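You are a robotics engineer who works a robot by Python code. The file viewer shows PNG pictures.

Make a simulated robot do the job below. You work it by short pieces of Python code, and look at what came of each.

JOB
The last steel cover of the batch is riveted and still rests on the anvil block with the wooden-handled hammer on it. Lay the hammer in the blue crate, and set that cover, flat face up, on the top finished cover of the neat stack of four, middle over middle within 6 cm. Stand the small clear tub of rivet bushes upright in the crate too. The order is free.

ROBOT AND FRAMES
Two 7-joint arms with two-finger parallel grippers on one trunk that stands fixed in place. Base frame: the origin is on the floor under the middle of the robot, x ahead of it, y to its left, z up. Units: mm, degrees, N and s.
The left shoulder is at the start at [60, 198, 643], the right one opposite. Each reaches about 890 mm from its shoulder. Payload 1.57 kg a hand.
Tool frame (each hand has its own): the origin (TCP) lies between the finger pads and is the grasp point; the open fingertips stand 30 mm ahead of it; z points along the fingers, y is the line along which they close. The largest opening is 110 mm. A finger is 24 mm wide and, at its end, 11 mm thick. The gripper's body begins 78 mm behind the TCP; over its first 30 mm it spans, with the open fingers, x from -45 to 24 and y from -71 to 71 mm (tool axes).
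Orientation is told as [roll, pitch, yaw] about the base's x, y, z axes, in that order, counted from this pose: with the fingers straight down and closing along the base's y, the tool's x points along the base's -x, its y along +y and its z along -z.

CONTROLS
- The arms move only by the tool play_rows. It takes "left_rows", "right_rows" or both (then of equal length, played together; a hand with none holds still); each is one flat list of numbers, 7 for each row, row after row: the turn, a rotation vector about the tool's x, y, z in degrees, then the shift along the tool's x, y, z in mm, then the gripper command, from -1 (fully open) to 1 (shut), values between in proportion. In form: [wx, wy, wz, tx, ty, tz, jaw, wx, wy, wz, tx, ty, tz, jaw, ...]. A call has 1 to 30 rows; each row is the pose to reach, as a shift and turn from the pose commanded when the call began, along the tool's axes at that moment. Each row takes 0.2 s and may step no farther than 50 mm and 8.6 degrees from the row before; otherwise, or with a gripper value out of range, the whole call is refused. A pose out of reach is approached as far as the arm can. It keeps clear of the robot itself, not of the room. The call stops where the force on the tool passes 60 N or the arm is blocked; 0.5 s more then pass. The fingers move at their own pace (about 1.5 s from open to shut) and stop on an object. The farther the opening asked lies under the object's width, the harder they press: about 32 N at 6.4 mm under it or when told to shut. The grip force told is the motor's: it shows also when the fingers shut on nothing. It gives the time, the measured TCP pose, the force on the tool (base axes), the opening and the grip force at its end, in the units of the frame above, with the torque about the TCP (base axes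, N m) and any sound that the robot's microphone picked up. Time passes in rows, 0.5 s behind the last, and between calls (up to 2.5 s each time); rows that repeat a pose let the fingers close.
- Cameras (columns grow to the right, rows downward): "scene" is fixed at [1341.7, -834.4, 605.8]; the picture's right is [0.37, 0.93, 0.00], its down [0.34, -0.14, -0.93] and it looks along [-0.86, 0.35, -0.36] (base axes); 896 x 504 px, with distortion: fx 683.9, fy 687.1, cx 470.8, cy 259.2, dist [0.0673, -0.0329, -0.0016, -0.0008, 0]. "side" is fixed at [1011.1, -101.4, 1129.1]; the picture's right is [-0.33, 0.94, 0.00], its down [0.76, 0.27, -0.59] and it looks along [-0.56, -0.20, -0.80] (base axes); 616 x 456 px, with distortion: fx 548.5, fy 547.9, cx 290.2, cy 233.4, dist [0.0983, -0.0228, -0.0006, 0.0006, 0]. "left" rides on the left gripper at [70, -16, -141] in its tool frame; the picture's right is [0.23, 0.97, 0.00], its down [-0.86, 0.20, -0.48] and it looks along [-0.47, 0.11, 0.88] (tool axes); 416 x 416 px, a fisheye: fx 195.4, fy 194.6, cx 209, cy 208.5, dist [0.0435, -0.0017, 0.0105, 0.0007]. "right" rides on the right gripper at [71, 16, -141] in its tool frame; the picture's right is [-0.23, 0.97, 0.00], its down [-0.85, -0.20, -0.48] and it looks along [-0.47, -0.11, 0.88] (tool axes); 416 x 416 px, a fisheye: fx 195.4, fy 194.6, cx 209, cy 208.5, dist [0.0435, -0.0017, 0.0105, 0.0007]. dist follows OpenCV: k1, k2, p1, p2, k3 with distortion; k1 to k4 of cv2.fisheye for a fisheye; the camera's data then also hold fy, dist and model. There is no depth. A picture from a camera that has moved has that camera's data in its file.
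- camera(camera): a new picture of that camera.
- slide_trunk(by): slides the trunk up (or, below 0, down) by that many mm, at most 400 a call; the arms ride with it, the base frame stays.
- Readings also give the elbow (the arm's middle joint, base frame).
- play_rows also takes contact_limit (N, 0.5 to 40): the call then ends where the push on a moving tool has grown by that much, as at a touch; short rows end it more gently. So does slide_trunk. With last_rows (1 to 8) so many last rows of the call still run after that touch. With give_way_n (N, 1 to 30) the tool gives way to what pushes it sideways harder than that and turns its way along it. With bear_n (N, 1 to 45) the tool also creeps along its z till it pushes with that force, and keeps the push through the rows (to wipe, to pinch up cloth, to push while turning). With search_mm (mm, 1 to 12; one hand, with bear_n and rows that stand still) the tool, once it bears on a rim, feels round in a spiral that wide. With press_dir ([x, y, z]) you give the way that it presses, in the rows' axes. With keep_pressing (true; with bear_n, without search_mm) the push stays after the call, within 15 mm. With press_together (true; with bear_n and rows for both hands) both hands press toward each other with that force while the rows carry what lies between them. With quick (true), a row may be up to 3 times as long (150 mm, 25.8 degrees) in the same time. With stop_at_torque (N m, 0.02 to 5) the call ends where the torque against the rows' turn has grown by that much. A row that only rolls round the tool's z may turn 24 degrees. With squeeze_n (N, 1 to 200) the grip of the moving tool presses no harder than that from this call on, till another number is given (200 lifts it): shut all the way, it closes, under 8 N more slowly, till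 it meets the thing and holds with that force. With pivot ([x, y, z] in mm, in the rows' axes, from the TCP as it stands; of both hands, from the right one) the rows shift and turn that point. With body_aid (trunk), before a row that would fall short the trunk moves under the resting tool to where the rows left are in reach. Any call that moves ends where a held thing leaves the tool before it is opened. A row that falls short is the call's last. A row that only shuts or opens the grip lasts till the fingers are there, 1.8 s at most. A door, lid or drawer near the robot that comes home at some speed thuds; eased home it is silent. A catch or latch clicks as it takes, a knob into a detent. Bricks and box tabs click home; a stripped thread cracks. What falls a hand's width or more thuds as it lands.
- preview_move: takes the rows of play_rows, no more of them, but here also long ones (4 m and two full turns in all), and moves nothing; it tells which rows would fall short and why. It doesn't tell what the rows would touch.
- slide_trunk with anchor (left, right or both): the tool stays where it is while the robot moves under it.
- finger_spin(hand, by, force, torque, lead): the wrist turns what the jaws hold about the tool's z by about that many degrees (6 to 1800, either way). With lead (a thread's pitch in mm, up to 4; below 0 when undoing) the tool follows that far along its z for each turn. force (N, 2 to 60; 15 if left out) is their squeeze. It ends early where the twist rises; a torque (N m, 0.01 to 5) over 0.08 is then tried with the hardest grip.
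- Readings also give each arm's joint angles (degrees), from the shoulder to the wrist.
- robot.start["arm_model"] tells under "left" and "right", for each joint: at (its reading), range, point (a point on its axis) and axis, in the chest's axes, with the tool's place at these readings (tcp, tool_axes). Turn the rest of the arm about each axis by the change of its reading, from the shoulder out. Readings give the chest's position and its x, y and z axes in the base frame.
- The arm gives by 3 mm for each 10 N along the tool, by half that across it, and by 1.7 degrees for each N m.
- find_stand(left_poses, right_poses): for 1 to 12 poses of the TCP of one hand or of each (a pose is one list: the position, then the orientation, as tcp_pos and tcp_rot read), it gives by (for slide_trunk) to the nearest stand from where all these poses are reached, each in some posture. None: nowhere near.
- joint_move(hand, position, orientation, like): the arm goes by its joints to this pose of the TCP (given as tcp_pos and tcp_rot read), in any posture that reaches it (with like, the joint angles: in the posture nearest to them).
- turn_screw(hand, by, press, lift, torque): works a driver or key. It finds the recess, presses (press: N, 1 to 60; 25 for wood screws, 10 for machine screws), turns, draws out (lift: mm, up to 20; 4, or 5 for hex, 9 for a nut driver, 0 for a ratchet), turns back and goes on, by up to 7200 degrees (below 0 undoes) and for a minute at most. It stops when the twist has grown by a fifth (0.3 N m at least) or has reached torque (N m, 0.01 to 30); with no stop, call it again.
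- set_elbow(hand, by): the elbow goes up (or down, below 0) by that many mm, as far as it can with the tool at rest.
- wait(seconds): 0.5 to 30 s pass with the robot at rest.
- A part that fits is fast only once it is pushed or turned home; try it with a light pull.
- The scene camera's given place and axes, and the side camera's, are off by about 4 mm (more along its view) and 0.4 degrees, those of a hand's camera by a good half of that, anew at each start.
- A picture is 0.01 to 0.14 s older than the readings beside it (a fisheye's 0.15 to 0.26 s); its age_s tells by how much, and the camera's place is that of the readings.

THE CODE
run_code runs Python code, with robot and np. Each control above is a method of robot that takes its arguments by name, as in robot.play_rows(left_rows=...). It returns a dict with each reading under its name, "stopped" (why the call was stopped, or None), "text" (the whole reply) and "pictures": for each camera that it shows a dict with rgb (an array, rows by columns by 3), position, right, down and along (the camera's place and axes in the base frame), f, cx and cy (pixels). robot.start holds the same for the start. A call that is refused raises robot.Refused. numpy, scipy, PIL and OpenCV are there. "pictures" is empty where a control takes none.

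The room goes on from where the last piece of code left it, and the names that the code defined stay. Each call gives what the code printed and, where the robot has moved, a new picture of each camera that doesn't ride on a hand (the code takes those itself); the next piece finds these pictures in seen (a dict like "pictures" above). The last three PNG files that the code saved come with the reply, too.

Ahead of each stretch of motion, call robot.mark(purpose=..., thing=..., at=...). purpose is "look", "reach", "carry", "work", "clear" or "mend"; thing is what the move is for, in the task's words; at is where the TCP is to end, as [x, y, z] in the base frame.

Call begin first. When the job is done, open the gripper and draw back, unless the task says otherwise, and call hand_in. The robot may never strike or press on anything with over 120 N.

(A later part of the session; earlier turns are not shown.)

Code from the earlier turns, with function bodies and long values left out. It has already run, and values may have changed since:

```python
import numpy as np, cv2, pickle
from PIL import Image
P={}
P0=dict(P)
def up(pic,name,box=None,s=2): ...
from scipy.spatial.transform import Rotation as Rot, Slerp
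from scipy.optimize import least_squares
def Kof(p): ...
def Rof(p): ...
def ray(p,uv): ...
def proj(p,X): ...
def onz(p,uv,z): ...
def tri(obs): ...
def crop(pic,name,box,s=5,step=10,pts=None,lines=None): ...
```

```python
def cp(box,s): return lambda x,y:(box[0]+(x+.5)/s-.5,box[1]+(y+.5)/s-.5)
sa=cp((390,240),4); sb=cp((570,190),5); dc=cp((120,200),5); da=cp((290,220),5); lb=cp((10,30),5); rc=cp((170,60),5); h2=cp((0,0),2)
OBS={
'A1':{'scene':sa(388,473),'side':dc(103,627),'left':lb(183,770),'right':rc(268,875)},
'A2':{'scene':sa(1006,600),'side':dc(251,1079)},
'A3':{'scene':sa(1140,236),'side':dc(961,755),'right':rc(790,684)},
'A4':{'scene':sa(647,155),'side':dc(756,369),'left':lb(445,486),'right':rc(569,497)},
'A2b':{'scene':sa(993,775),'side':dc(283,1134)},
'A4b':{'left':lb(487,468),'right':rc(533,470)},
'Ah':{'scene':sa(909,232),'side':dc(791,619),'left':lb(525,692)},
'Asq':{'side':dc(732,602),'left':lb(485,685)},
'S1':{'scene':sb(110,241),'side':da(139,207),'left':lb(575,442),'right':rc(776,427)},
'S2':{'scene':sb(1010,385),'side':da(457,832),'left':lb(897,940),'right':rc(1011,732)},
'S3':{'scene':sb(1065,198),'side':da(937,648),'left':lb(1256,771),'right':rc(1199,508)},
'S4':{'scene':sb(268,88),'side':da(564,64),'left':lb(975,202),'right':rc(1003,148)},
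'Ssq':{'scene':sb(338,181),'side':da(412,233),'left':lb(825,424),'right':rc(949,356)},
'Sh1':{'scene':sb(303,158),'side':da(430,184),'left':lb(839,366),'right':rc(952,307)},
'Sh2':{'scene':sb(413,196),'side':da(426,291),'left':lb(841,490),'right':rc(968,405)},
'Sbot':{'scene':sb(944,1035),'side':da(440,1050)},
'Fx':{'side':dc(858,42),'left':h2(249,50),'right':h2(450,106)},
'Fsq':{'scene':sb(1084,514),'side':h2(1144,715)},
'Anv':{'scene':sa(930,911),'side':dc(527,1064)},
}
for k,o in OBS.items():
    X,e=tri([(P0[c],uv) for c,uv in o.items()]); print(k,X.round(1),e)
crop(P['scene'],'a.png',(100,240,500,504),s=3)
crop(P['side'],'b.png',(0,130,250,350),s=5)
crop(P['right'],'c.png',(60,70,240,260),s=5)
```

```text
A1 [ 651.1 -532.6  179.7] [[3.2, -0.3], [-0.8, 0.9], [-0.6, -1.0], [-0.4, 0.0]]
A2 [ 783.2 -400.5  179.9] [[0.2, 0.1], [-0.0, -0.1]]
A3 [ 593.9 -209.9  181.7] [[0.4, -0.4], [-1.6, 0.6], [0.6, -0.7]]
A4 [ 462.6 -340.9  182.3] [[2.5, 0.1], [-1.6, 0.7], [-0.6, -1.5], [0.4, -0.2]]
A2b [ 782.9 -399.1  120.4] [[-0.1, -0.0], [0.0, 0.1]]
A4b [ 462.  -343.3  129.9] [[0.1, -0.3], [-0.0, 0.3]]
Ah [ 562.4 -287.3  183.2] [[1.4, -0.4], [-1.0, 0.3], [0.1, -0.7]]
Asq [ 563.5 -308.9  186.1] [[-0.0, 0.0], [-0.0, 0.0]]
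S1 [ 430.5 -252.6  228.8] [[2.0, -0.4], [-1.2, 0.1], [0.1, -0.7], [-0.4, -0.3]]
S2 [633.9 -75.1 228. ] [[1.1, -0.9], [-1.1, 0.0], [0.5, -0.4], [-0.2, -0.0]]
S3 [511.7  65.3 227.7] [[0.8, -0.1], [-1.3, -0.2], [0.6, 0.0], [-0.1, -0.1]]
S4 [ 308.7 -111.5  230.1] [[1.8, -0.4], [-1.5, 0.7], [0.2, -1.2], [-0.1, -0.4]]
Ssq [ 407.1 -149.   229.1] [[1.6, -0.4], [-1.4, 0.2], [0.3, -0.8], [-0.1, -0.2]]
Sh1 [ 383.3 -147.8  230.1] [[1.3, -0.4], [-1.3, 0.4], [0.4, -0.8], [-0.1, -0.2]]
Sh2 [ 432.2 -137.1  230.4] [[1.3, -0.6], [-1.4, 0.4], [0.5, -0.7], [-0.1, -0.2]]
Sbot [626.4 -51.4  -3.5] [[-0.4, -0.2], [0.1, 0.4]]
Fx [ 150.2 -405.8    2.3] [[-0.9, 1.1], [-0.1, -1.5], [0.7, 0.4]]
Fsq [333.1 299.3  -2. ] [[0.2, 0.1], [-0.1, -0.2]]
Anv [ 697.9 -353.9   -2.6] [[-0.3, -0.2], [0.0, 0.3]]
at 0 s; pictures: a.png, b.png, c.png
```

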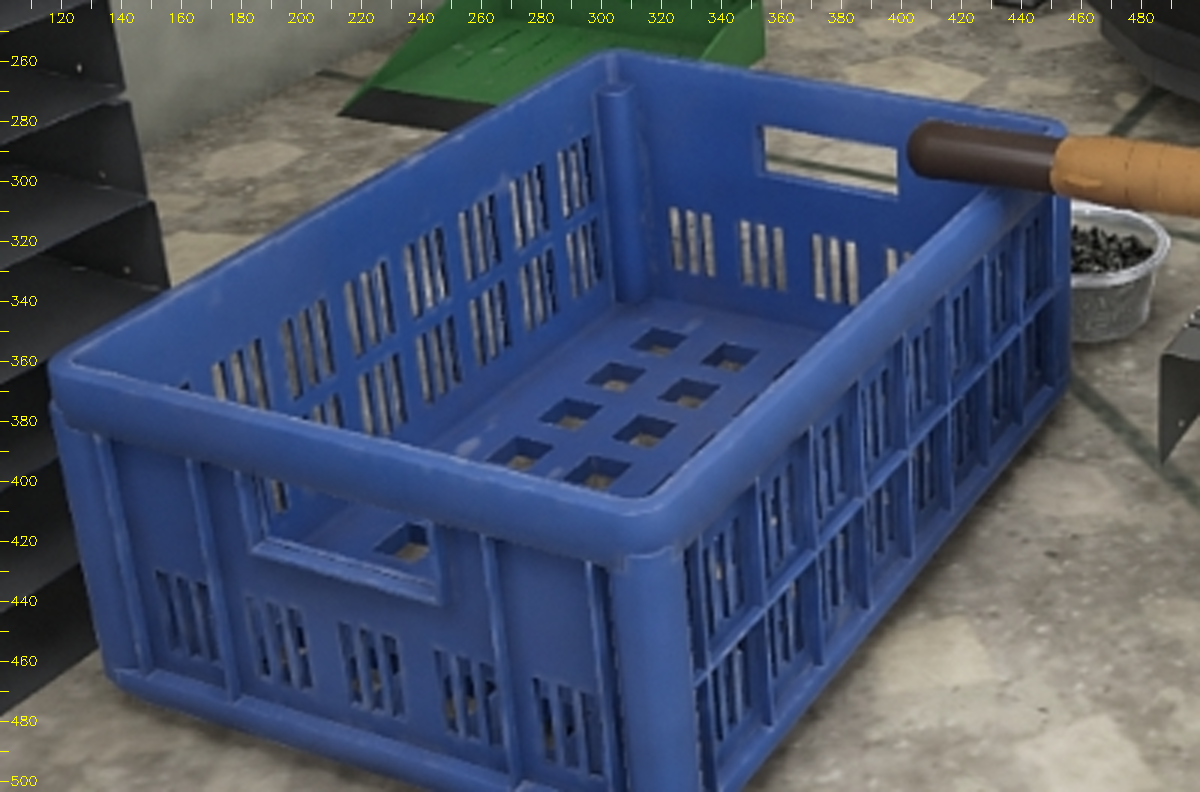

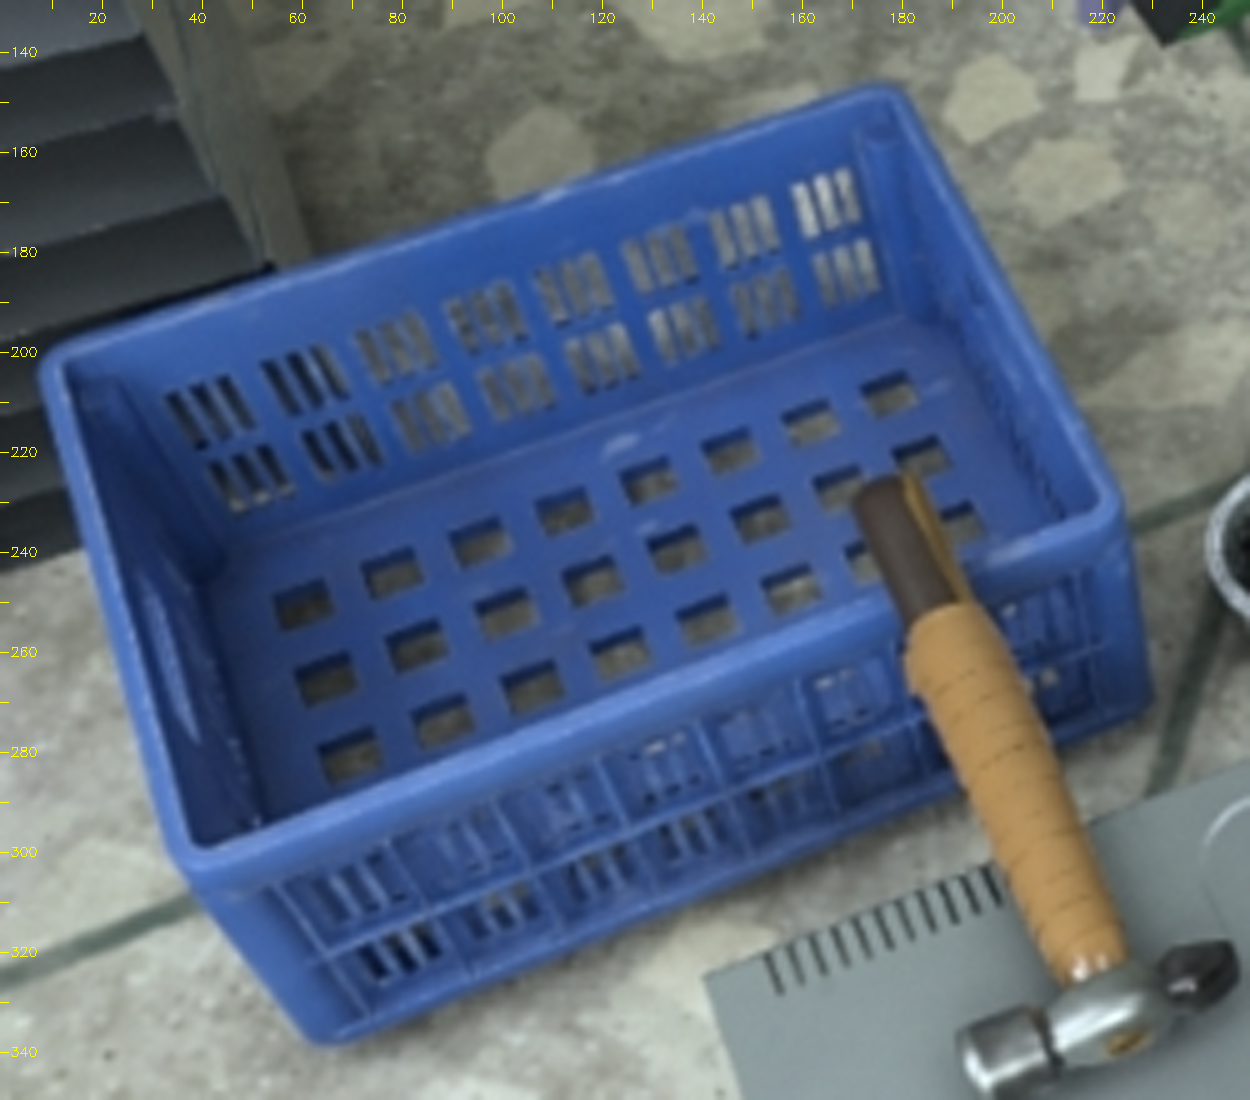

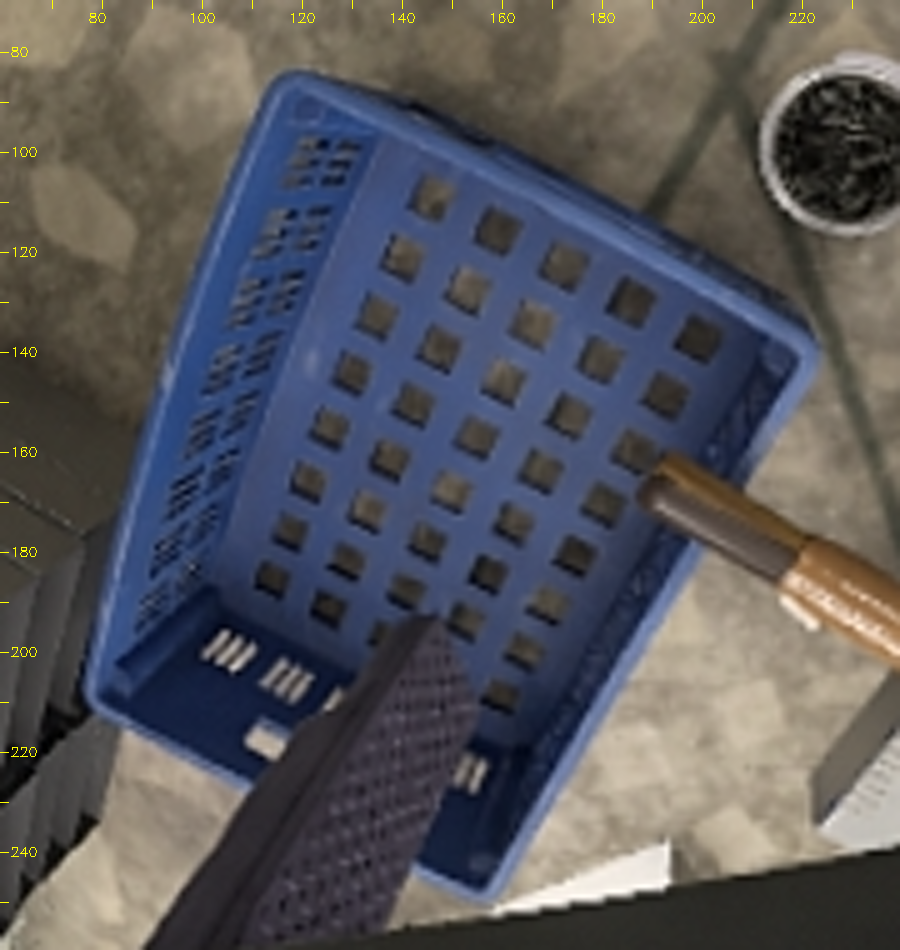

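```python
cams=['scene','side','left','right']
def adj(p,x):
    q=dict(p); R=Rof(p); R2=Rot.from_rotvec(np.radians(x[3:6])).as_matrix()@R
    q['position']=np.array(p['position'])+R.T@x[:3]; q['right'],q['down'],q['along']=R2; return q
keys=list(OBS)
X0=np.array([tri([(P0[c],uv) for c,uv in OBS[k].items()])[0] for k in keys])
def res(x):
    C={c:adj(P0[c],x[6*i:6*i+6]) for i,c in enumerate(cams)}
    X=x[24:].reshape(-1,3); r=[]
    for i,k in enumerate(keys):
        for c,uv in OBS[k].items(): r+=list((proj(C[c],X[i])[0]-uv)/0.5)
        if k in('Fx','Fsq','Anv','Sbot'): r.append(X[i][2]/1.0)
    for i,c in enumerate(cams):
        s=1 if i<2 else .6
        r+=list(x[6*i:6*i+3]/(np.array([2.5,2.5,4])*s))+list(x[6*i+3:6*i+6]/(.25*s))
    for g in (['A1','A2','A3','A4','Ah'],['S1','S2','S3','S4','Sh1','Sh2']):
        z=np.array([X[keys.index(k)][2] for k in g]); r+=list((z-z.mean())/1.0)
    return np.array(r)
s=least_squares(res,np.r_[np.zeros(24),X0.ravel()],loss='soft_l1')
CX={c:s.x[6*i:6*i+6] for i,c in enumerate(cams)}
print({c:v.round(2) for c,v in CX.items()})
C={c:adj(P0[c],CX[c]) for c in cams}
X={k:s.x[24:].reshape(-1,3)[i] for i,k in enumerate(keys)}
for k,o in OBS.items():
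    Y,e=tri([(C[c],uv) for c,uv in o.items()]); print(k,X[k].round(1),Y.round(1),e)
for g in 'AS':
    Q=[X[g+str(i)] for i in (1,2,3,4)]
    print(g,np.mean(Q,0).round(1),[(round(np.linalg.norm(Q[(i+1)%4]-Q[i]),1),round(np.degrees(np.arctan2(*(Q[(i+1)%4]-Q[i])[[1,0]])),1)) for i in range(4)])
sc=cp((100,240),3); dd=cp((0,130),5); rr=cp((60,70),5)
M={
'K1':{'scene':sc(612,54),'side':dd(888,92),'right':rr(288,80)},
'K2':{'scene':sc(1058,125),'side':dd(1108,510),'right':rr(810,347)},
'K3':{'scene':sc(645,505),'side':dd(197,860),'right':rr(487,893)},
'K4':{'scene':sc(60,360),'side':dd(52,362),'right':rr(90,703)},
'Hend':{'scene':sa(55,199),'side':dc(283,133),'left':lb(103,380),'right':rc(100,526)},
'Hface':{'scene':sa(746,362),'side':dc(368,718)},
'Heye':{'scene':sa(829,298),'side':dc(527,690)},
'Htape':{'scene':sa(250,222),'side':dc(342,272),'left':lb(168,495),'right':rc(248,612)},
'Hneck':{'scene':sa(748,285),'side':dc(497,625),'left':lb(347,760),'right':rc(530,790)},
'Hpeen':{'scene':sa(822,225),'side':dc(637,613),'left':lb(428,731)},
'Tub':{'side':dc(712,195),'left':lb(462,178),'right':rc(299,198)},
}
for k,o in M.items():
    X[k],e=tri([(C[c],uv) for c,uv in o.items()]); print(k,X[k].round(1),e)
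print('anvil',onz(C['scene'],sa(553,820),0),onz(C['scene'],sa(930,911),0),onz(C['side'],dc(725,965),0),onz(C['right'],rc(432,562),0))
```

```text
{'scene': array([ 1.88,  1.33,  4.31,  0.02, -0.08,  0.02]), 'side': array([-1.46, -0.66, -0.59,  0.18,  0.13,  0.06]), 'left': array([ 0.6 ,  0.66, -1.63, -0.08,  0.08, -0.04]), 'right': array([-0.84, -0.19,  1.03,  0.1 ,  0.05,  0.04])}
A1 [ 653.4 -534.2  179.8] [ 653.2 -533.8  179.1] [[0.6, 0.3], [0.4, 0.1], [-0.1, -0.3], [-0.2, 0.4]]
A2 [ 787.7 -401.7  181.9] [ 788.  -401.8  182.2] [[0.1, 0.1], [-0.0, -0.0]]
A3 [ 596.4 -210.2  181. ] [ 596.5 -211.   180.6] [[-0.6, 0.2], [-0.7, 0.4], [0.6, -0.2]]
A4 [ 463.9 -342.1  181.2] [ 464.3 -342.1  180.8] [[0.5, 0.5], [-0.5, 0.1], [-0.3, -0.5], [0.5, 0.0]]
A2b [ 787.9 -400.3  123.4] [ 787.9 -400.4  123.5] [[-0.1, -0.0], [-0.0, 0.1]]
A4b [ 461.9 -344.9  129.4] [ 461.9 -345.   129.4] [[-0.0, 0.0], [-0.0, 0.0]]
Ah [ 564.8 -288.4  181.8] [ 564.8 -288.5  182.1] [[-0.2, 0.1], [-0.0, -0.1], [0.1, 0.2]]
Asq [ 565.2 -312.6  180.6] [ 565.2 -312.6  180.7] [[-0.1, -0.0], [0.0, 0.0]]
S1 [ 431.9 -253.7  227. ] [ 432.  -253.6  227. ] [[0.2, -0.1], [0.1, -0.3], [0.2, 0.3], [-0.4, -0.0]]
S2 [635.8 -76.  226.4] [635.8 -75.8 226.4] [[0.4, -0.2], [-0.1, -0.2], [0.2, -0.2], [-0.3, 0.2]]
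S3 [513.1  64.8 226.3] [513.   65.1 225.7] [[0.0, 0.3], [0.1, -0.4], [-0.0, 0.2], [-0.0, -0.0]]
S4 [ 309.3 -111.9  227.5] [ 309.5 -112.   227.8] [[0.3, -0.1], [0.0, 0.2], [-0.3, -0.0], [-0.0, -0.3]]
Ssq [ 408.3 -149.7  227. ] [ 408.3 -149.7  226.9] [[0.1, 0.0], [-0.1, -0.1], [0.1, 0.1], [-0.1, -0.0]]
Sh1 [ 384.4 -148.4  227.7] [ 384.5 -148.5  227.9] [[-0.3, -0.1], [0.0, 0.0], [0.1, 0.2], [-0.1, -0.0]]
Sh2 [ 433.4 -137.7  227.9] [ 433.5 -137.8  228.3] [[-0.1, -0.1], [-0.1, 0.1], [0.2, 0.2], [-0.1, -0.0]]
Sbot [ 6.319e+02 -5.410e+01 -3.000e-01] [631.4 -54.   -0.9] [[-0.4, -0.2], [0.1, 0.4]]
Fx [ 1.503e+02 -4.084e+02 -3.000e-01] [ 149.3 -408.9   -3.1] [[-0.0, 0.3], [-0.1, -0.5], [0.1, 0.2]]
Fsq [339.  295.3   0. ] [339.  295.4  -0. ] [[-0.1, 0.0], [0.0, 0.1]]
Anv [ 7.033e+02 -3.548e+02  6.000e-01] [ 703.8 -355.3    1.5] [[-0.3, -0.1], [0.0, 0.2]]
A [ 625.3 -372.1  181. ] [(np.float64(188.7), np.float64(44.6)), (np.float64(270.8), np.float64(135.0)), (np.float64(186.9), np.float64(-135.1)), (np.float64(269.8), np.float64(-45.4))]
S [472.6 -94.2 226.8] [(np.float64(270.5), np.float64(41.1)), (np.float64(186.8), np.float64(131.0)), (np.float64(269.8), np.float64(-139.1)), (np.float64(187.5), np.float64(-49.2))]
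K1 [ 196.1 -687.1  169.6] [[-0.7, -0.2], [0.0, -0.0], [0.5, 0.0]]
K2 [ 390.7 -483.3  168.7] [[-0.5, 0.6], [0.7, -0.6], [0.1, 0.7]]
K3 [ 667.6 -748.7  168.8] [[0.3, 0.5], [0.2, -0.2], [-0.1, 0.1]]
K4 [ 475.  -953.4  172.8] [[-0.5, 0.2], [-0.1, -0.5], [0.4, -0.0]]
Hend [ 425.4 -572.2  186.3] [[1.0, -1.0], [0.2, 1.1], [-0.3, 0.9], [-1.3, -1.3]]
Hface [ 663.1 -415.6  200.6] [[-0.6, -0.4], [0.1, 0.5]]
Heye [ 633.3 -366.   200.4] [[-0.2, -0.1], [0.0, 0.2]]
Htape [ 484.  -514.6  191.8] [[1.7, -1.0], [0.3, 0.6], [0.1, 0.4], [-1.7, -0.5]]
Hneck [ 613.6 -385.6  201.9] [[-0.1, -1.5], [0.6, 0.4], [0.5, 0.4], [-1.1, -0.1]]
Hpeen [ 588.5 -338.9  200.7] [[1.3, 1.8], [1.0, -0.9], [-1.1, 0.1]]
Tub [ 296.9 -432.3   42.2] [[-0.1, -0.2], [0.1, 0.2], [-0.1, -0.1]]
anvil [ 611.2508014  -450.86263031    0.        ] [ 702.60738864 -353.90799683    0.        ] [ 638.10860651 -294.39496717    0.        ] [ 550.82401457 -385.13875399    0.        ]
at 0 s; pictures: none, as the robot has not moved
```

```python
def avg(c,n=6):
    ims=[robot.camera(camera=c)['pictures'][c] for _ in range(n)]
    p=dict(ims[-1]); p['rgb']=np.mean([np.asarray(i['rgb'],float) for i in ims],0); return adj(p,CX[c])
C={c:avg(c) for c in cams}
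def circ(c,r,n=24): 
    a=np.linspace(0,2*np.pi,n+1); return np.c_[c[0]+r*np.cos(a),c[1]+r*np.sin(a),np.full(n+1,c[2])]
def montage(names,out):
    ims=[np.array(Image.open(n)) for n in names]; H=max(i.shape[0] for i in ims)
    Image.fromarray(np.hstack([np.pad(i,((0,H-i.shape[0]),(0,4),(0,0))) for i in ims])).save(out)
crop(C['scene'],'/tmp/t1.png',(440,295,500,365),s=10)
crop(C['side'],'/tmp/t2.png',(232,210,292,270),s=10)
montage(['/tmp/t1.png','/tmp/t2.png'],'a.png')
crop(C['right'],'/tmp/t1.png',(200,70,260,130),s=10)
crop(C['left'],'/tmp/t2.png',(72,35,132,95),s=10)
montage(['/tmp/t1.png','/tmp/t2.png'],'b.png')
crop(C['scene'],'c.png',(360,0,790,300),s=3)
```

```text
at 0 s; pictures: t2.png, b.png, c.png
```

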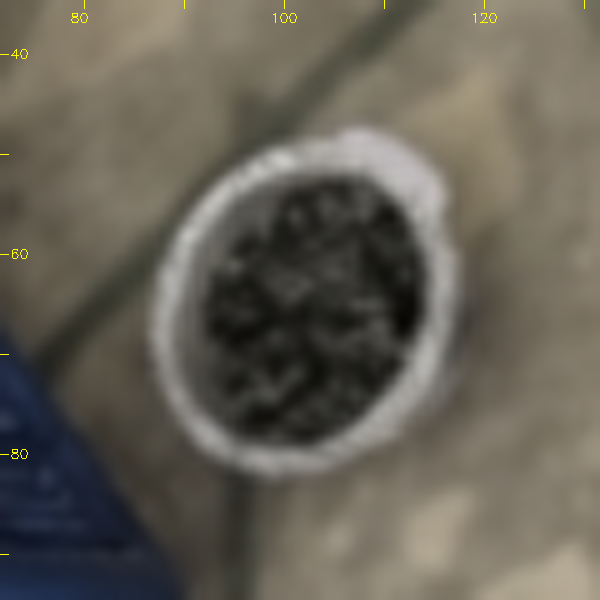

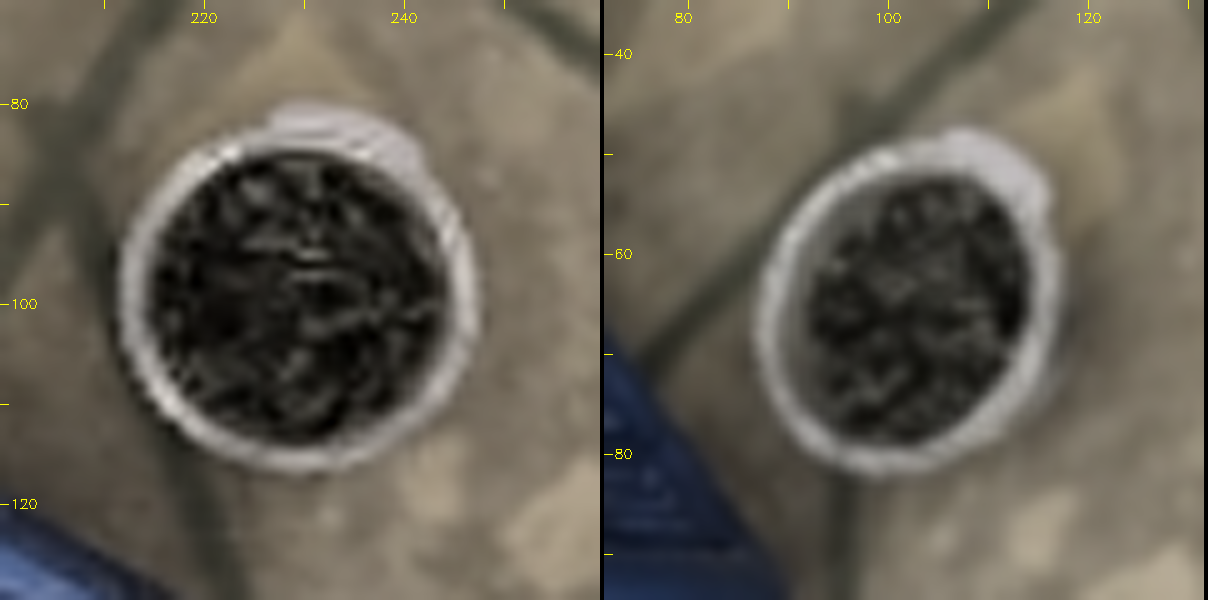

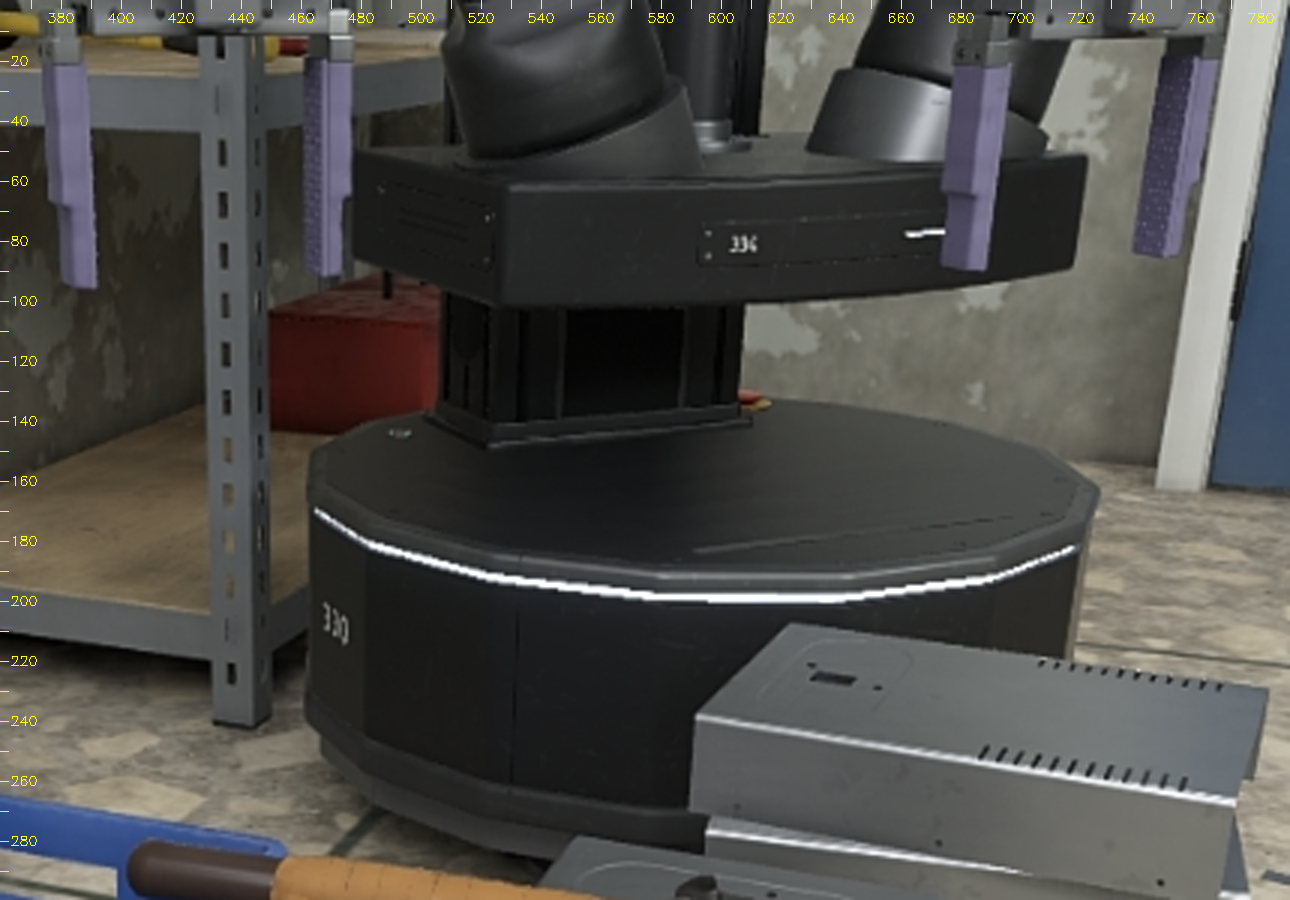

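```python
def cropa(pic,box,s=5,step=10,pts=None,lines=None):
    im=np.asarray(pic['rgb']).astype(np.uint8)[box[1]:box[3],box[0]:box[2]]
    im=cv2.resize(im,None,fx=s,fy=s,interpolation=cv2.INTER_CUBIC).copy()
    f=lambda u,v:(int(round((u-box[0]+.5)*s-.5)),int(round((v-box[1]+.5)*s-.5)))
    if pts is not None:
        for u,v in proj(pic,pts): cv2.circle(im,f(u,v),3,(255,0,0),1)
    if lines is not None:
        for L in lines:
            L=np.array(L,float)
            LL=np.vstack([np.linspace(L[i],L[i+1],12 if len(L)<12 else 2) for i in range(len(L)-1)])
            q=np.array([f(u,v) for u,v in proj(pic,LL)],np.int32)
            cv2.polylines(im,[q],False,(255,0,0),1,cv2.LINE_AA)
    return im
def mont(ims,out):
    H=max(i.shape[0] for i in ims)
    Image.fromarray(np.hstack([np.pad(i,((0,H-i.shape[0]),(0,4),(0,0))) for i in ims])).save(out)
r1=cp((200,70),10); l1=cp((72,35),10)
for z in (42,50,55):
    pts=np.array([onz(C['right'],r1(*q),z) for q in [(118,297),(480,297),(300,473),(170,423),(427,423),(170,172),(232,130),(455,205)]])
    s=least_squares(lambda x:np.hypot(pts[:,0]-x[0],pts[:,1]-x[1])-x[2],[297,-432,50]); print(z,s.x,s.fun.round(1))
    print('tab',[(onz(C['right'],r1(*q),z)[:2]-s.x[:2]).round(1) for q in [(272,112),(345,105),(420,152)]])
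    pts=np.array([onz(C['left'],l1(*q),z) for q in [(150,330),(458,280),(280,475),(190,440),(400,425),(200,190),(280,143)]])
    s=least_squares(lambda x:np.hypot(pts[:,0]-x[0],pts[:,1]-x[1])-x[2],[297,-432,50]); print(z,s.x,s.fun.round(1))
mont([cropa(C['scene'],(440,295,500,365),10),cropa(C['side'],(232,210,292,270),10)],'a.png')
```

```text
42 [ 297.51225683 -431.78783003   52.28551275] [-0.2 -0.2 -0.2  0.7 -0.2 -0.5  0.2  0.4]
tab [array([-54.7,   3.7]), array([-52.8,  24.4]), array([-35.4,  42.6])]
42 [ 295.64602166 -435.06363052   53.73977656] [-0.5 -0.2 -0.6  0.3  0.7  1.1 -0.7]
50 [ 297.76747989 -432.66228647   51.58002363] [-0.2 -0.2 -0.2  0.7 -0.2 -0.5  0.2  0.4]
tab [array([-54. ,   3.6]), array([-52.1,  24.1]), array([-35. ,  42.1])]
50 [ 296.88452472 -430.31048043   53.01017365] [-0.5 -0.2 -0.6  0.3  0.7  1.1 -0.7]
55 [ 297.9269943  -433.20882173   51.13909293] [-0.2 -0.2 -0.2  0.7 -0.2 -0.4  0.2  0.4]
tab [array([-53.5,   3.6]), array([-51.6,  23.9]), array([-34.7,  41.7])]
55 [ 297.65858937 -427.33976166   52.55417179] [-0.5 -0.2 -0.6  0.3  0.7  1.1 -0.7]
at 0 s; pictures: a.png
```

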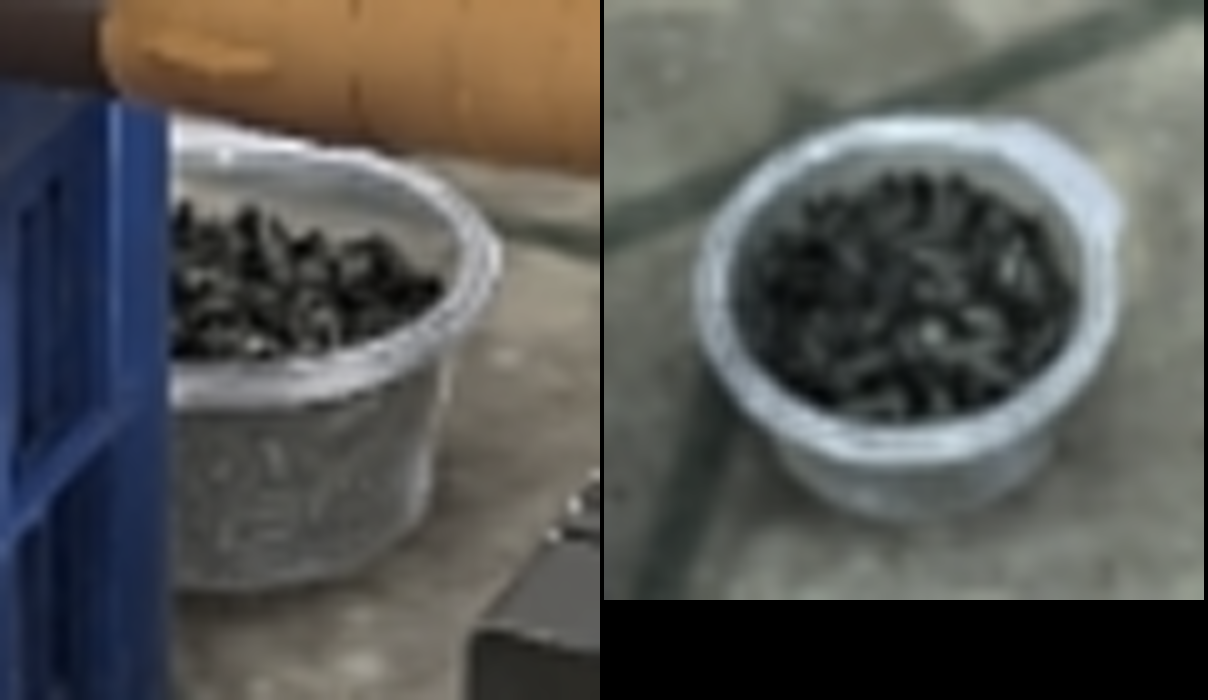

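```python
s1=cp((440,295),10); d1=lambda x,y:cp((232,210),10)(x-604,y)
rim={'scene':[s1(*q) for q in [(482,255),(450,310),(370,358),(290,380),(190,385),(440,195),(370,160),(270,145)]],
     'side':[d1(*q) for q in [(716,290),(745,208),(820,152),(910,130),(1098,290),(1070,365),(1000,420),(905,442),(810,418),(745,362)]],
     'right':[r1(*q) for q in [(132,297),(463,297),(300,459),(178,410),(415,412),(180,180),(232,150),(443,215)]],
     'left':[l1(*q) for q in [(163,330),(442,280),(280,460),(200,432),(385,412),(205,200),(280,160)]]}
def rf(x):
    return np.array([np.linalg.norm(onz(C[c],q,x[2])[:2]-x[:2])-x[3] for c in rim for q in rim[c]])
s=least_squares(rf,[297,-432,50,47]); print(s.x,s.fun.round(1)); TUB=s.x
print('bottom',[np.linalg.norm(onz(C['scene'],s1(*q),0)[:2]-TUB[:2]).round(1) for q in [(230,592),(340,578),(420,525)]])
# robot base
for n,o in {'b1':{'scene':cp((360,0),3)(505,186),'side':h2(783,127)}}.items(): print(n,tri([(C[c],uv) for c,uv in o.items()]))
for z in (230,250,270):
    print(z,[np.linalg.norm(onz(C['scene'],cp((360,0),3)(*q),z)[:2]).round() for q in [(370,545),(490,577),(660,598),(840,598),(990,580)]],
      [np.linalg.norm(onz(C['side'],h2(*q),z)[:2]).round() for q in [(705,250),(712,330),(760,400),(858,462),(985,492),(1100,483)]])
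# lower covers of the stack
for z,qs in ((170,[(104,333),(507,908)]),(113.4,[(412,947)]),(56.7,[(97,466),(462,1010),(857,774)])):
    print(z,[onz(C['side'],da(*q),z).round(1) for q in qs])
print(onz(C['right'],rc(890,160),170),onz(C['right'],rc(712,452),170),onz(C['left'],lb(1253,684),170))
mont([cropa(C['scene'],(440,295,500,365),10,lines=[circ(TUB[:3],50),circ([*TUB[:2],0],37)]),cropa(C['side'],(232,210,292,270),10,lines=[circ(TUB[:3],50),circ([*TUB[:2],0],37)])],'a.png')
# crate floor holes
for o in ({'scene':sc(660,342),'side':dd(888,395),'right':rr(433,197)},{'scene':sc(730,357),'side':dd(921,457),'right':rr(497,230)},{'scene':sc(520,452),'side':dd(649,480),'right':rr(352,374)}):
    print(tri([(C[c],uv) for c,uv in o.items()]))
AM=robot.start['arm_model']
def fk(h,q,chest=np.array([1.6,-1.6,643.8])):
    m=AM[h]; R=np.eye(3); t=np.zeros(3); pts=[]
    for i in range(7):
        a=np.array(m['axis'][i]); p=np.array(m['point'][i]); pts.append(R@p+t+chest)
        Ri=Rot.from_rotvec(a/np.linalg.norm(a)*np.radians(q[i]-m['at'][i])).as_matrix()
        t=t+R@(p-Ri@p); R=R@Ri
    return R@np.array(m['tcp'])+t+chest,R@np.array(m['tool_axes']).T,np.array(pts)
print(fk('right',AM['right']['at']))
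```

```text
[ 297.57169883 -431.76276961   47.6836911    47.56867815] [ 0.7 -0.8  0.1  1.6  1.7  1.1  2.2  0.8 -0.9 -1.6 -2.6 -2.  -1.2 -0.2
  0.3  0.6 -0.8 -1.8  0.7 -1.5  0.1  1.2 -1.   0.4 -0.9 -0.5  0.1  0.5
 -0.6  1.  -0.9  3.5  0.5]
bottom [np.float64(36.9), np.float64(38.9), np.float64(39.0)]
b1 (array([ 114.14228781, -220.71161613,  472.36924362]), [[0.4, 0.5], [-0.3, -0.5]])
230 [np.float64(290.0), np.float64(288.0), np.float64(290.0), np.float64(288.0), np.float64(290.0)] [np.float64(297.0), np.float64(299.0), np.float64(299.0), np.float64(296.0), np.float64(291.0), np.float64(287.0)]
250 [np.float64(337.0), np.float64(351.0), np.float64(359.0), np.float64(354.0), np.float64(342.0)] [np.float64(297.0), np.float64(307.0), np.float64(313.0), np.float64(312.0), np.float64(306.0), np.float64(298.0)]
270 [np.float64(392.0), np.float64(416.0), np.float64(428.0), np.float64(420.0), np.float64(400.0)] [np.float64(298.0), np.float64(316.0), np.float64(326.0), np.float64(327.0), np.float64(321.0), np.float64(310.0)]
170 [array([ 459.2, -257.5,  170. ]), array([633.2, -51.2, 170. ])]
113.4 [array([637. , -77.6, 113.4])]
56.7 [array([ 459.1, -257.5,   56.7]), array([632.9, -52.4,  56.7]), array([486.8,  74. ,  56.7])]
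[ 314.56471248 -136.92269044  170.        ] [ 456.49538447 -257.76924839  170.        ] [485.78051043  68.75871419 170.        ]
(array([ 260.9951576 , -683.02615805,   12.90117931]), [[-0.4, 0.2], [0.5, -0.2], [0.0, 0.3]])
(array([ 293.03688712, -649.1296141 ,   13.02278275]), [[-0.5, 0.0], [0.2, -0.0], [0.1, 0.1]])
(array([ 352.68217498, -771.60844737,   13.90170768]), [[-0.1, 0.2], [-0.0, -0.2], [0.1, 0.0]])
(array([ 387.3, -512.9,  498.1]), array([[-1.0e+00, -1.0e-04,  1.8e-03],
       [-1.0e-04,  1.0e+00, -1.9e-03],
       [-1.8e-03, -2.0e-03, -1.0e+00]]), array([[  60.9, -144.4,  493.8],
       [  60.7, -199.1,  644.4],
       [  78.7, -236.1,  727.1],
       [ 147.1, -342.2,  905.6],
       [ 232.1, -409. ,  872.5],
       [ 386.8, -512.4,  741.1],
       [ 387. , -512.5,  671.1]]))
at 0 s; pictures: a.png
```

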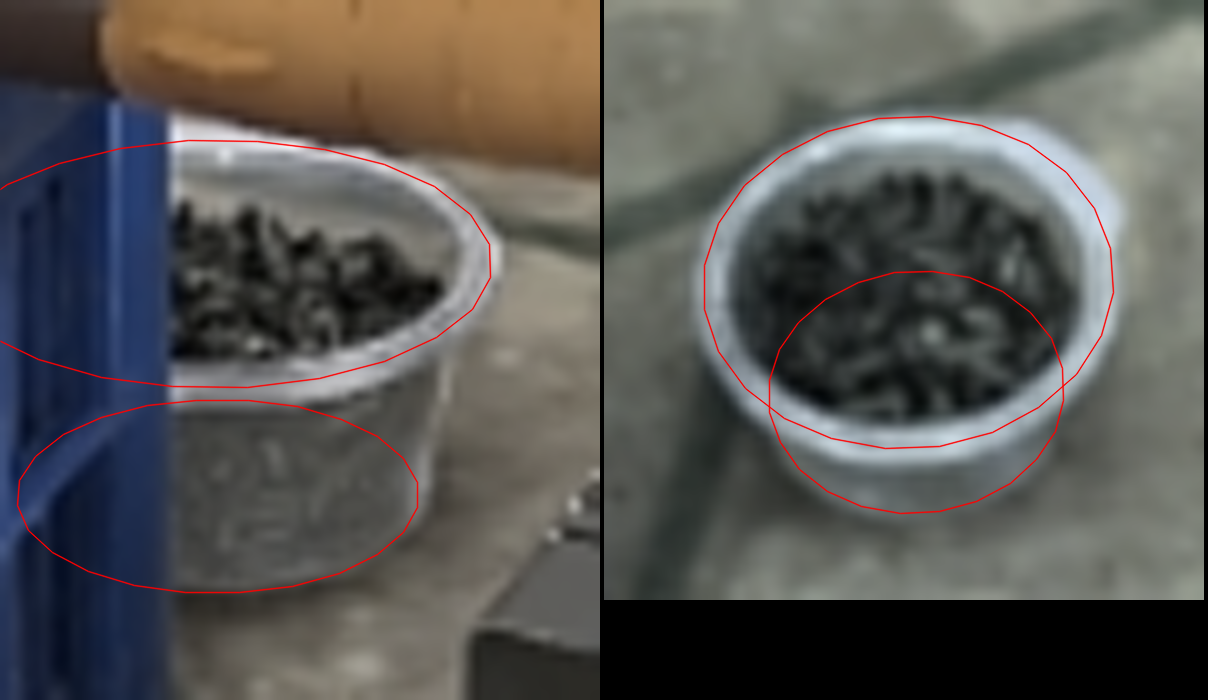

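```python
R0=np.diag([-1.,1,-1])
def Rz(a): return Rot.from_euler('z',a,degrees=True).as_matrix()
def Rrpy(r): return Rot.from_euler('xyz',r,degrees=True).as_matrix()@R0
def rpy(R): return Rot.from_matrix(R@R0.T).as_euler('xyz',degrees=True)
def Rdown(yaw): return Rz(yaw)@R0
def dirv(a): return np.array([np.cos(np.radians(a)),np.sin(np.radians(a)),0])
def Rhor(az):
    z=dirv(az); x=dirv(az-90); return np.c_[x,np.cross(z,x),z]
KC=np.mean([X['K%d'%i] for i in (1,2,3,4)],0)*[1,1,0]; KA=-43.7
def kp(l,w,z=0): return KC+l*dirv(KA)+w*dirv(KA+90)+[0,0,z]
def iks(h,p,R,dz=-90,n=40,seed=0):
    rng=np.random.default_rng(seed); rg=np.array(AM[h]['range']); out=[]; ch=np.array([1.6,-1.6,643.8+dz-4])
    def f(q):
        pp,RR,_=fk(h,q,ch); return np.r_[pp-p,200*Rot.from_matrix(RR@R.T).as_rotvec()]
    for _ in range(n):
        s=least_squares(f,rng.uniform(rg[:,0],rg[:,1])*.8+.2*rg.mean(1),bounds=(rg[:,0],rg[:,1]),max_nfev=60)
        if s.cost<.5: out.append((np.minimum(s.x-rg[:,0],rg[:,1]-s.x).min(),s.x,fk(h,s.x,ch)[2][3]))
    out.sort(key=lambda t:-t[0]); return out
np.set_printoptions(suppress=True,precision=1,linewidth=160)
T={'tub':([297.5,-432,52],Rdown(0)),'tubplace':(kp(-55,62,65),Rdown(46)),
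'ham':([586,-413,214],Rdown(45)),'hamplace124':(kp(-91,-36,47),Rdown(124)),'hamplace-56':(kp(-91,-36,47),Rdown(-56)),
'cover':([520,-334,181],Rhor(-8)),'coverplace':([440,-198,284],Rhor(66)),'coverplace2':([410,-182,284],Rhor(88))}
for k,(p,R) in T.items():
    o=iks('right',np.array(p,float),R,n=12); print(k,np.array(p),rpy(R),len(o))
    for t in o[:4]: print('   ',round(t[0],1),t[1],t[2])
```

```text
tub [ 297.5 -432.    52. ] [0. 0. 0.] 8
    34.8 [ 30.9  57.  -23.1 112.2 -80.4  -4.5  39.3] [ 290.6 -391.7  629.4]
    34.8 [ 33.4  56.2 -20.4 112.2 -74.3  -2.4  31.6] [ 283.  -400.1  630. ]
    34.8 [ 45.4  53.8  -7.5 112.2 -97.6   7.1  47.8] [ 246.6 -434.9  628. ]
    34.8 [ 35.7  55.5 -17.9 112.2 -34.6  -0.8  -9.6] [ 276.  -407.6  630.3]
tubplace [ 435.4 -635.3   65. ] [ 0.  0. 46.] 10
    34.5 [ 50.8  74.7  -5.   43.6 -10.4  46.5 -91.4] [ 251.9 -440.3  512.6]
    33.1 [ 55.6  74.8   7.3  43.6 -25.4  47.9 -85.8] [ 237.6 -450.3  508.6]
    32.7 [ 56.6  74.9  10.   43.6 -28.5  48.3 -84.7] [ 234.6 -452.3  507.3]
    31.6 [ 59.   75.5  16.1  43.6 -35.7  49.4 -82.3] [ 227.4 -456.4  503.7]
ham [ 586 -413  214] [ 0.  0. 45.] 8
    32.4 [ 15.8  57.1 -14.3  67.6  -8.6  48.6 -62.5] [ 325.4 -325.1  651.6]
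    32.2 [  6.2  60.6 -31.7  67.6  11.6  48.8 -73.4] [ 340.2 -288.4  650.8]
    31.6 [ 20.4  56.4  -6.2  67.6 -17.4  49.4 -57.8] [ 318.4 -341.   648.6]
    29.7 [ 26.5  56.4   4.5  67.6 -28.6  51.3 -52.2] [ 309.1 -360.8  641.7]
hamplace124 [ 341.7 -681.3   47. ] [  0.   0. 124.] 12
    31.9 [  42.8   81.8  -52.    48.6 -126.9  -49.1  -24.2] [ 267.6 -422.9  493. ]
    31.5 [  44.    79.9  -47.2   49.2 -132.5  -47.1  -22.8] [ 263.7 -427.9  499.5]
    21.0 [  46.9   77.6  -38.9   48.6 -143.   -45.3  -19. ] [ 253.8 -437.6  505.3]
    19.9 [ 39.4  87.4 -66.3  48.6  69.6  54.4 152.1] [ 278.3 -406.7  474.7]
hamplace-56 [ 341.7 -681.3   47. ] [  0.   0. -56.] 4
    37.9 [ 65.9  72.4   7.7  48.6 -23.4  43.1   6.2] [ 189.2 -478.7  511.9]
    34.6 [ 72.5  74.1  23.5  48.6 -42.7  46.4  13.4] [ 166.1 -486.7  501.7]
    0.6 [  52.9   74.1  -23.1   48.6 -163.4  -42.4  169.1] [ 233.6 -453.9  513.9]
    0.2 [  67.6   72.7   11.6   48.6  151.7  -43.8 -171.8] [ 183.6 -481.   509.9]
cover [ 520 -334  181] [-90.   0.  82.] 8
    21.1 [  93.2   96.9   38.8  107.   -73.7  -57.6 -139.9] [  66.6 -462.   385.9]
    2.9 [  72.5   84.4   22.7  107.   -58.8  -78.1 -130.2] [ 167.  -471.9  448. ]
    2.8 [  72.5   84.4   22.7  107.   -58.7  -78.2 -130.2] [ 167.4 -471.8  448.3]
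    1.9 [  71.4   83.9   21.8  107.   -58.   -79.1 -129.6] [ 172.3 -470.8  450.9]
coverplace [ 440 -198  284] [-90.   0. 156.] 5
    14.9 [  65.    60.3   20.3  105.9 -130.5  -66.1  -74.2] [ 192.  -478.5  580.3]
    5.2 [ 50.7  57.6   4.3 105.9  61.6  75.8  98.8] [ 239.7 -446.6  604.1]
    4.5 [  86.5   73.1   45.2  105.9 -159.5  -53.5  -53.5] [ 104.8 -503.3  509. ]
    3.7 [  48.1   57.3    1.4  106.1 -116.4  -77.3  -82.2] [ 247.4 -440.   607.7]
coverplace2 [ 410 -182  284] [-90.   0. 178.] 6
    3.2 [  57.3   63.4   19.2   95.  -147.8  -77.8  -62.2] [ 227.8 -459.6  570.4]
    3.1 [  57.    63.3   18.9   95.  -147.6  -77.9  -62.4] [ 228.5 -459.1  570.9]
    1.2 [ 53.3  62.3  14.2  95.   36.2  79.8 114.8] [ 240.5 -450.2  578.8]
    0.2 [  51.2   61.9   11.7   95.  -141.9  -80.8  -66.5] [ 246.9 -445.   582.5]
at 0 s; pictures: none, as the robot has not moved
```

```python
from scipy.interpolate import BSpline
def jaw(gap): return float(np.clip(1-2*gap/110.,-1,1))
ST={'p':np.array(robot.start['right_tcp_pos'],float),'R':Rrpy(robot.start['right_tcp_rot']),'j':-1.}
def show(r):
    print('stopped:',r['stopped'])
    for k in r:
        if k.startswith('right') or k in('time_s','chest position','left_tcp_pos') or 'sound' in k: print(' ',k,r[k])
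def sync(r): ST['p']=np.array(r['right_tcp_pos'],float); ST['R']=Rrpy(r['right_tcp_rot'])
def path(ctrl,R1=None,rot=(0,1),j1=None,jw=(0,1),v=40,w=7.5,acc=14,p0=None,Ra=None,j0=None,Rfun=None):
    """smooth B-spline from the commanded pose over control points; returns (p,R,jaw) per row"""
    p0=ST['p'] if p0 is None else np.array(p0,float); Ra=ST['R'] if Ra is None else Ra; j0=ST['j'] if j0 is None else j0
    R1=Ra if R1 is None else R1; j1=j0 if j1 is None else j1
    c=np.vstack([p0]+[np.array(q,float) for q in ctrl]); k=min(2,len(c)-1)
    sp=BSpline(np.r_[[0]*k,np.linspace(0,1,len(c)-k+1),[1]*k],c,k)
    t=np.linspace(0,1,801); p=sp(t); L=np.r_[0,np.cumsum(np.linalg.norm(np.diff(p,axis=0),axis=1))]
    s=L/L[-1] if L[-1]>1e-6 else t
    def ramp(s,a):
        x=np.clip((s-a[0])/(a[1]-a[0]),0,1); return .5*x+.5*x*x*(3-2*x)
    rv=Rot.from_matrix(Ra.T@R1).as_rotvec()
    RF=Rfun or (lambda f:Ra@Rot.from_rotvec(rv*f).as_matrix())
    Rs=Rot.from_matrix([RF(f) for f in ramp(s,rot)])
    da_=np.degrees((Rs[:-1].inv()*Rs[1:]).magnitude())
    u=np.r_[0,np.cumsum(np.maximum(np.diff(L)/v,da_/w)+1e-9)]; U=u[-1]; a=acc/v
    ta=min(1/a,np.sqrt(U/a)); Tt=U/(a*ta)+ta; n=max(1,int(np.ceil(Tt)))
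    out=[]
    for i in range(1,n+1):
        x=Tt*i/n
        ui=.5*a*x*x if x<ta else (U-.5*a*(Tt-x)**2 if x>Tt-ta else .5*a*ta*ta+a*ta*(x-ta))
        ti=np.interp(ui,u,t); si=np.interp(ui,u,s)
        out.append((sp(ti),RF(float(ramp(si,rot))),j0+(j1-j0)*float(ramp(si,jw))))
    return out
def torows(ps):
    rows=[]
    for p,R,j in ps: rows+=list(np.degrees(Rot.from_matrix(ST['R'].T@R).as_rotvec()))+list(ST['R'].T@(p-ST['p']))+[float(np.clip(j,-1,1))]
    return [float(x) for x in rows]
def prev(ps):
    if len(ps)>30: ps=[ps[int(i)] for i in np.linspace(0,len(ps)-1,30).round()]
    r=robot.preview_move(right_rows=torows(ps)); print(len(ps),r['text']); return r
def play(ps,**kw):
    assert len(ps)<=30,len(ps)
    r=robot.play_rows(right_rows=torows(ps),**kw)
    if r['stopped']: sync(r); ST['j']=ps[-1][2]
    else: ST['p'],ST['R'],ST['j']=np.array(ps[-1][0]),ps[-1][1],ps[-1][2]
    print(r['text']); print('aim',ps[-1][0],rpy(ps[-1][1])); ST['last']=r; return r
def hold(n=1,j=None): return [(ST['p'],ST['R'],ST['j'] if j is None else j)]*n
HC=np.array([623.5,-376,200.5]); HG=HC-42*dirv(44.8)
rect=lambda a,b,z:[kp(-a,-b,z),kp(a,-b,z),kp(a,b,z),kp(-a,b,z),kp(-a,-b,z)]
L=[rect(185,133,13),rect(186,134,171),[kp(-120,-42,30),kp(160,-42,30)],[kp(-120,-93,30),kp(-120,14,30)],circ(kp(-50,62,60),52),[HC,X['Hend']],[HG+20*dirv(135),HG-20*dirv(135)]]
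mont([cropa(C['side'],(0,130,270,370),3,lines=L),cropa(C['right'],(60,60,300,260),3,lines=L)],'a.png')
mont([cropa(C['scene'],(100,240,640,504),2,lines=L)],'b.png')
ps=path([[HG[0]-20,HG[1]-10,400],[HG[0],HG[1],290]],Rdown(44.8-180),j1=jaw(68),rot=(0,.95))
prev(ps); print(HG)
```

```text
22 every row is in reach
[ 593.7 -405.6  200.5]
at 0 s; pictures: scene, side, a.png, b.png
```

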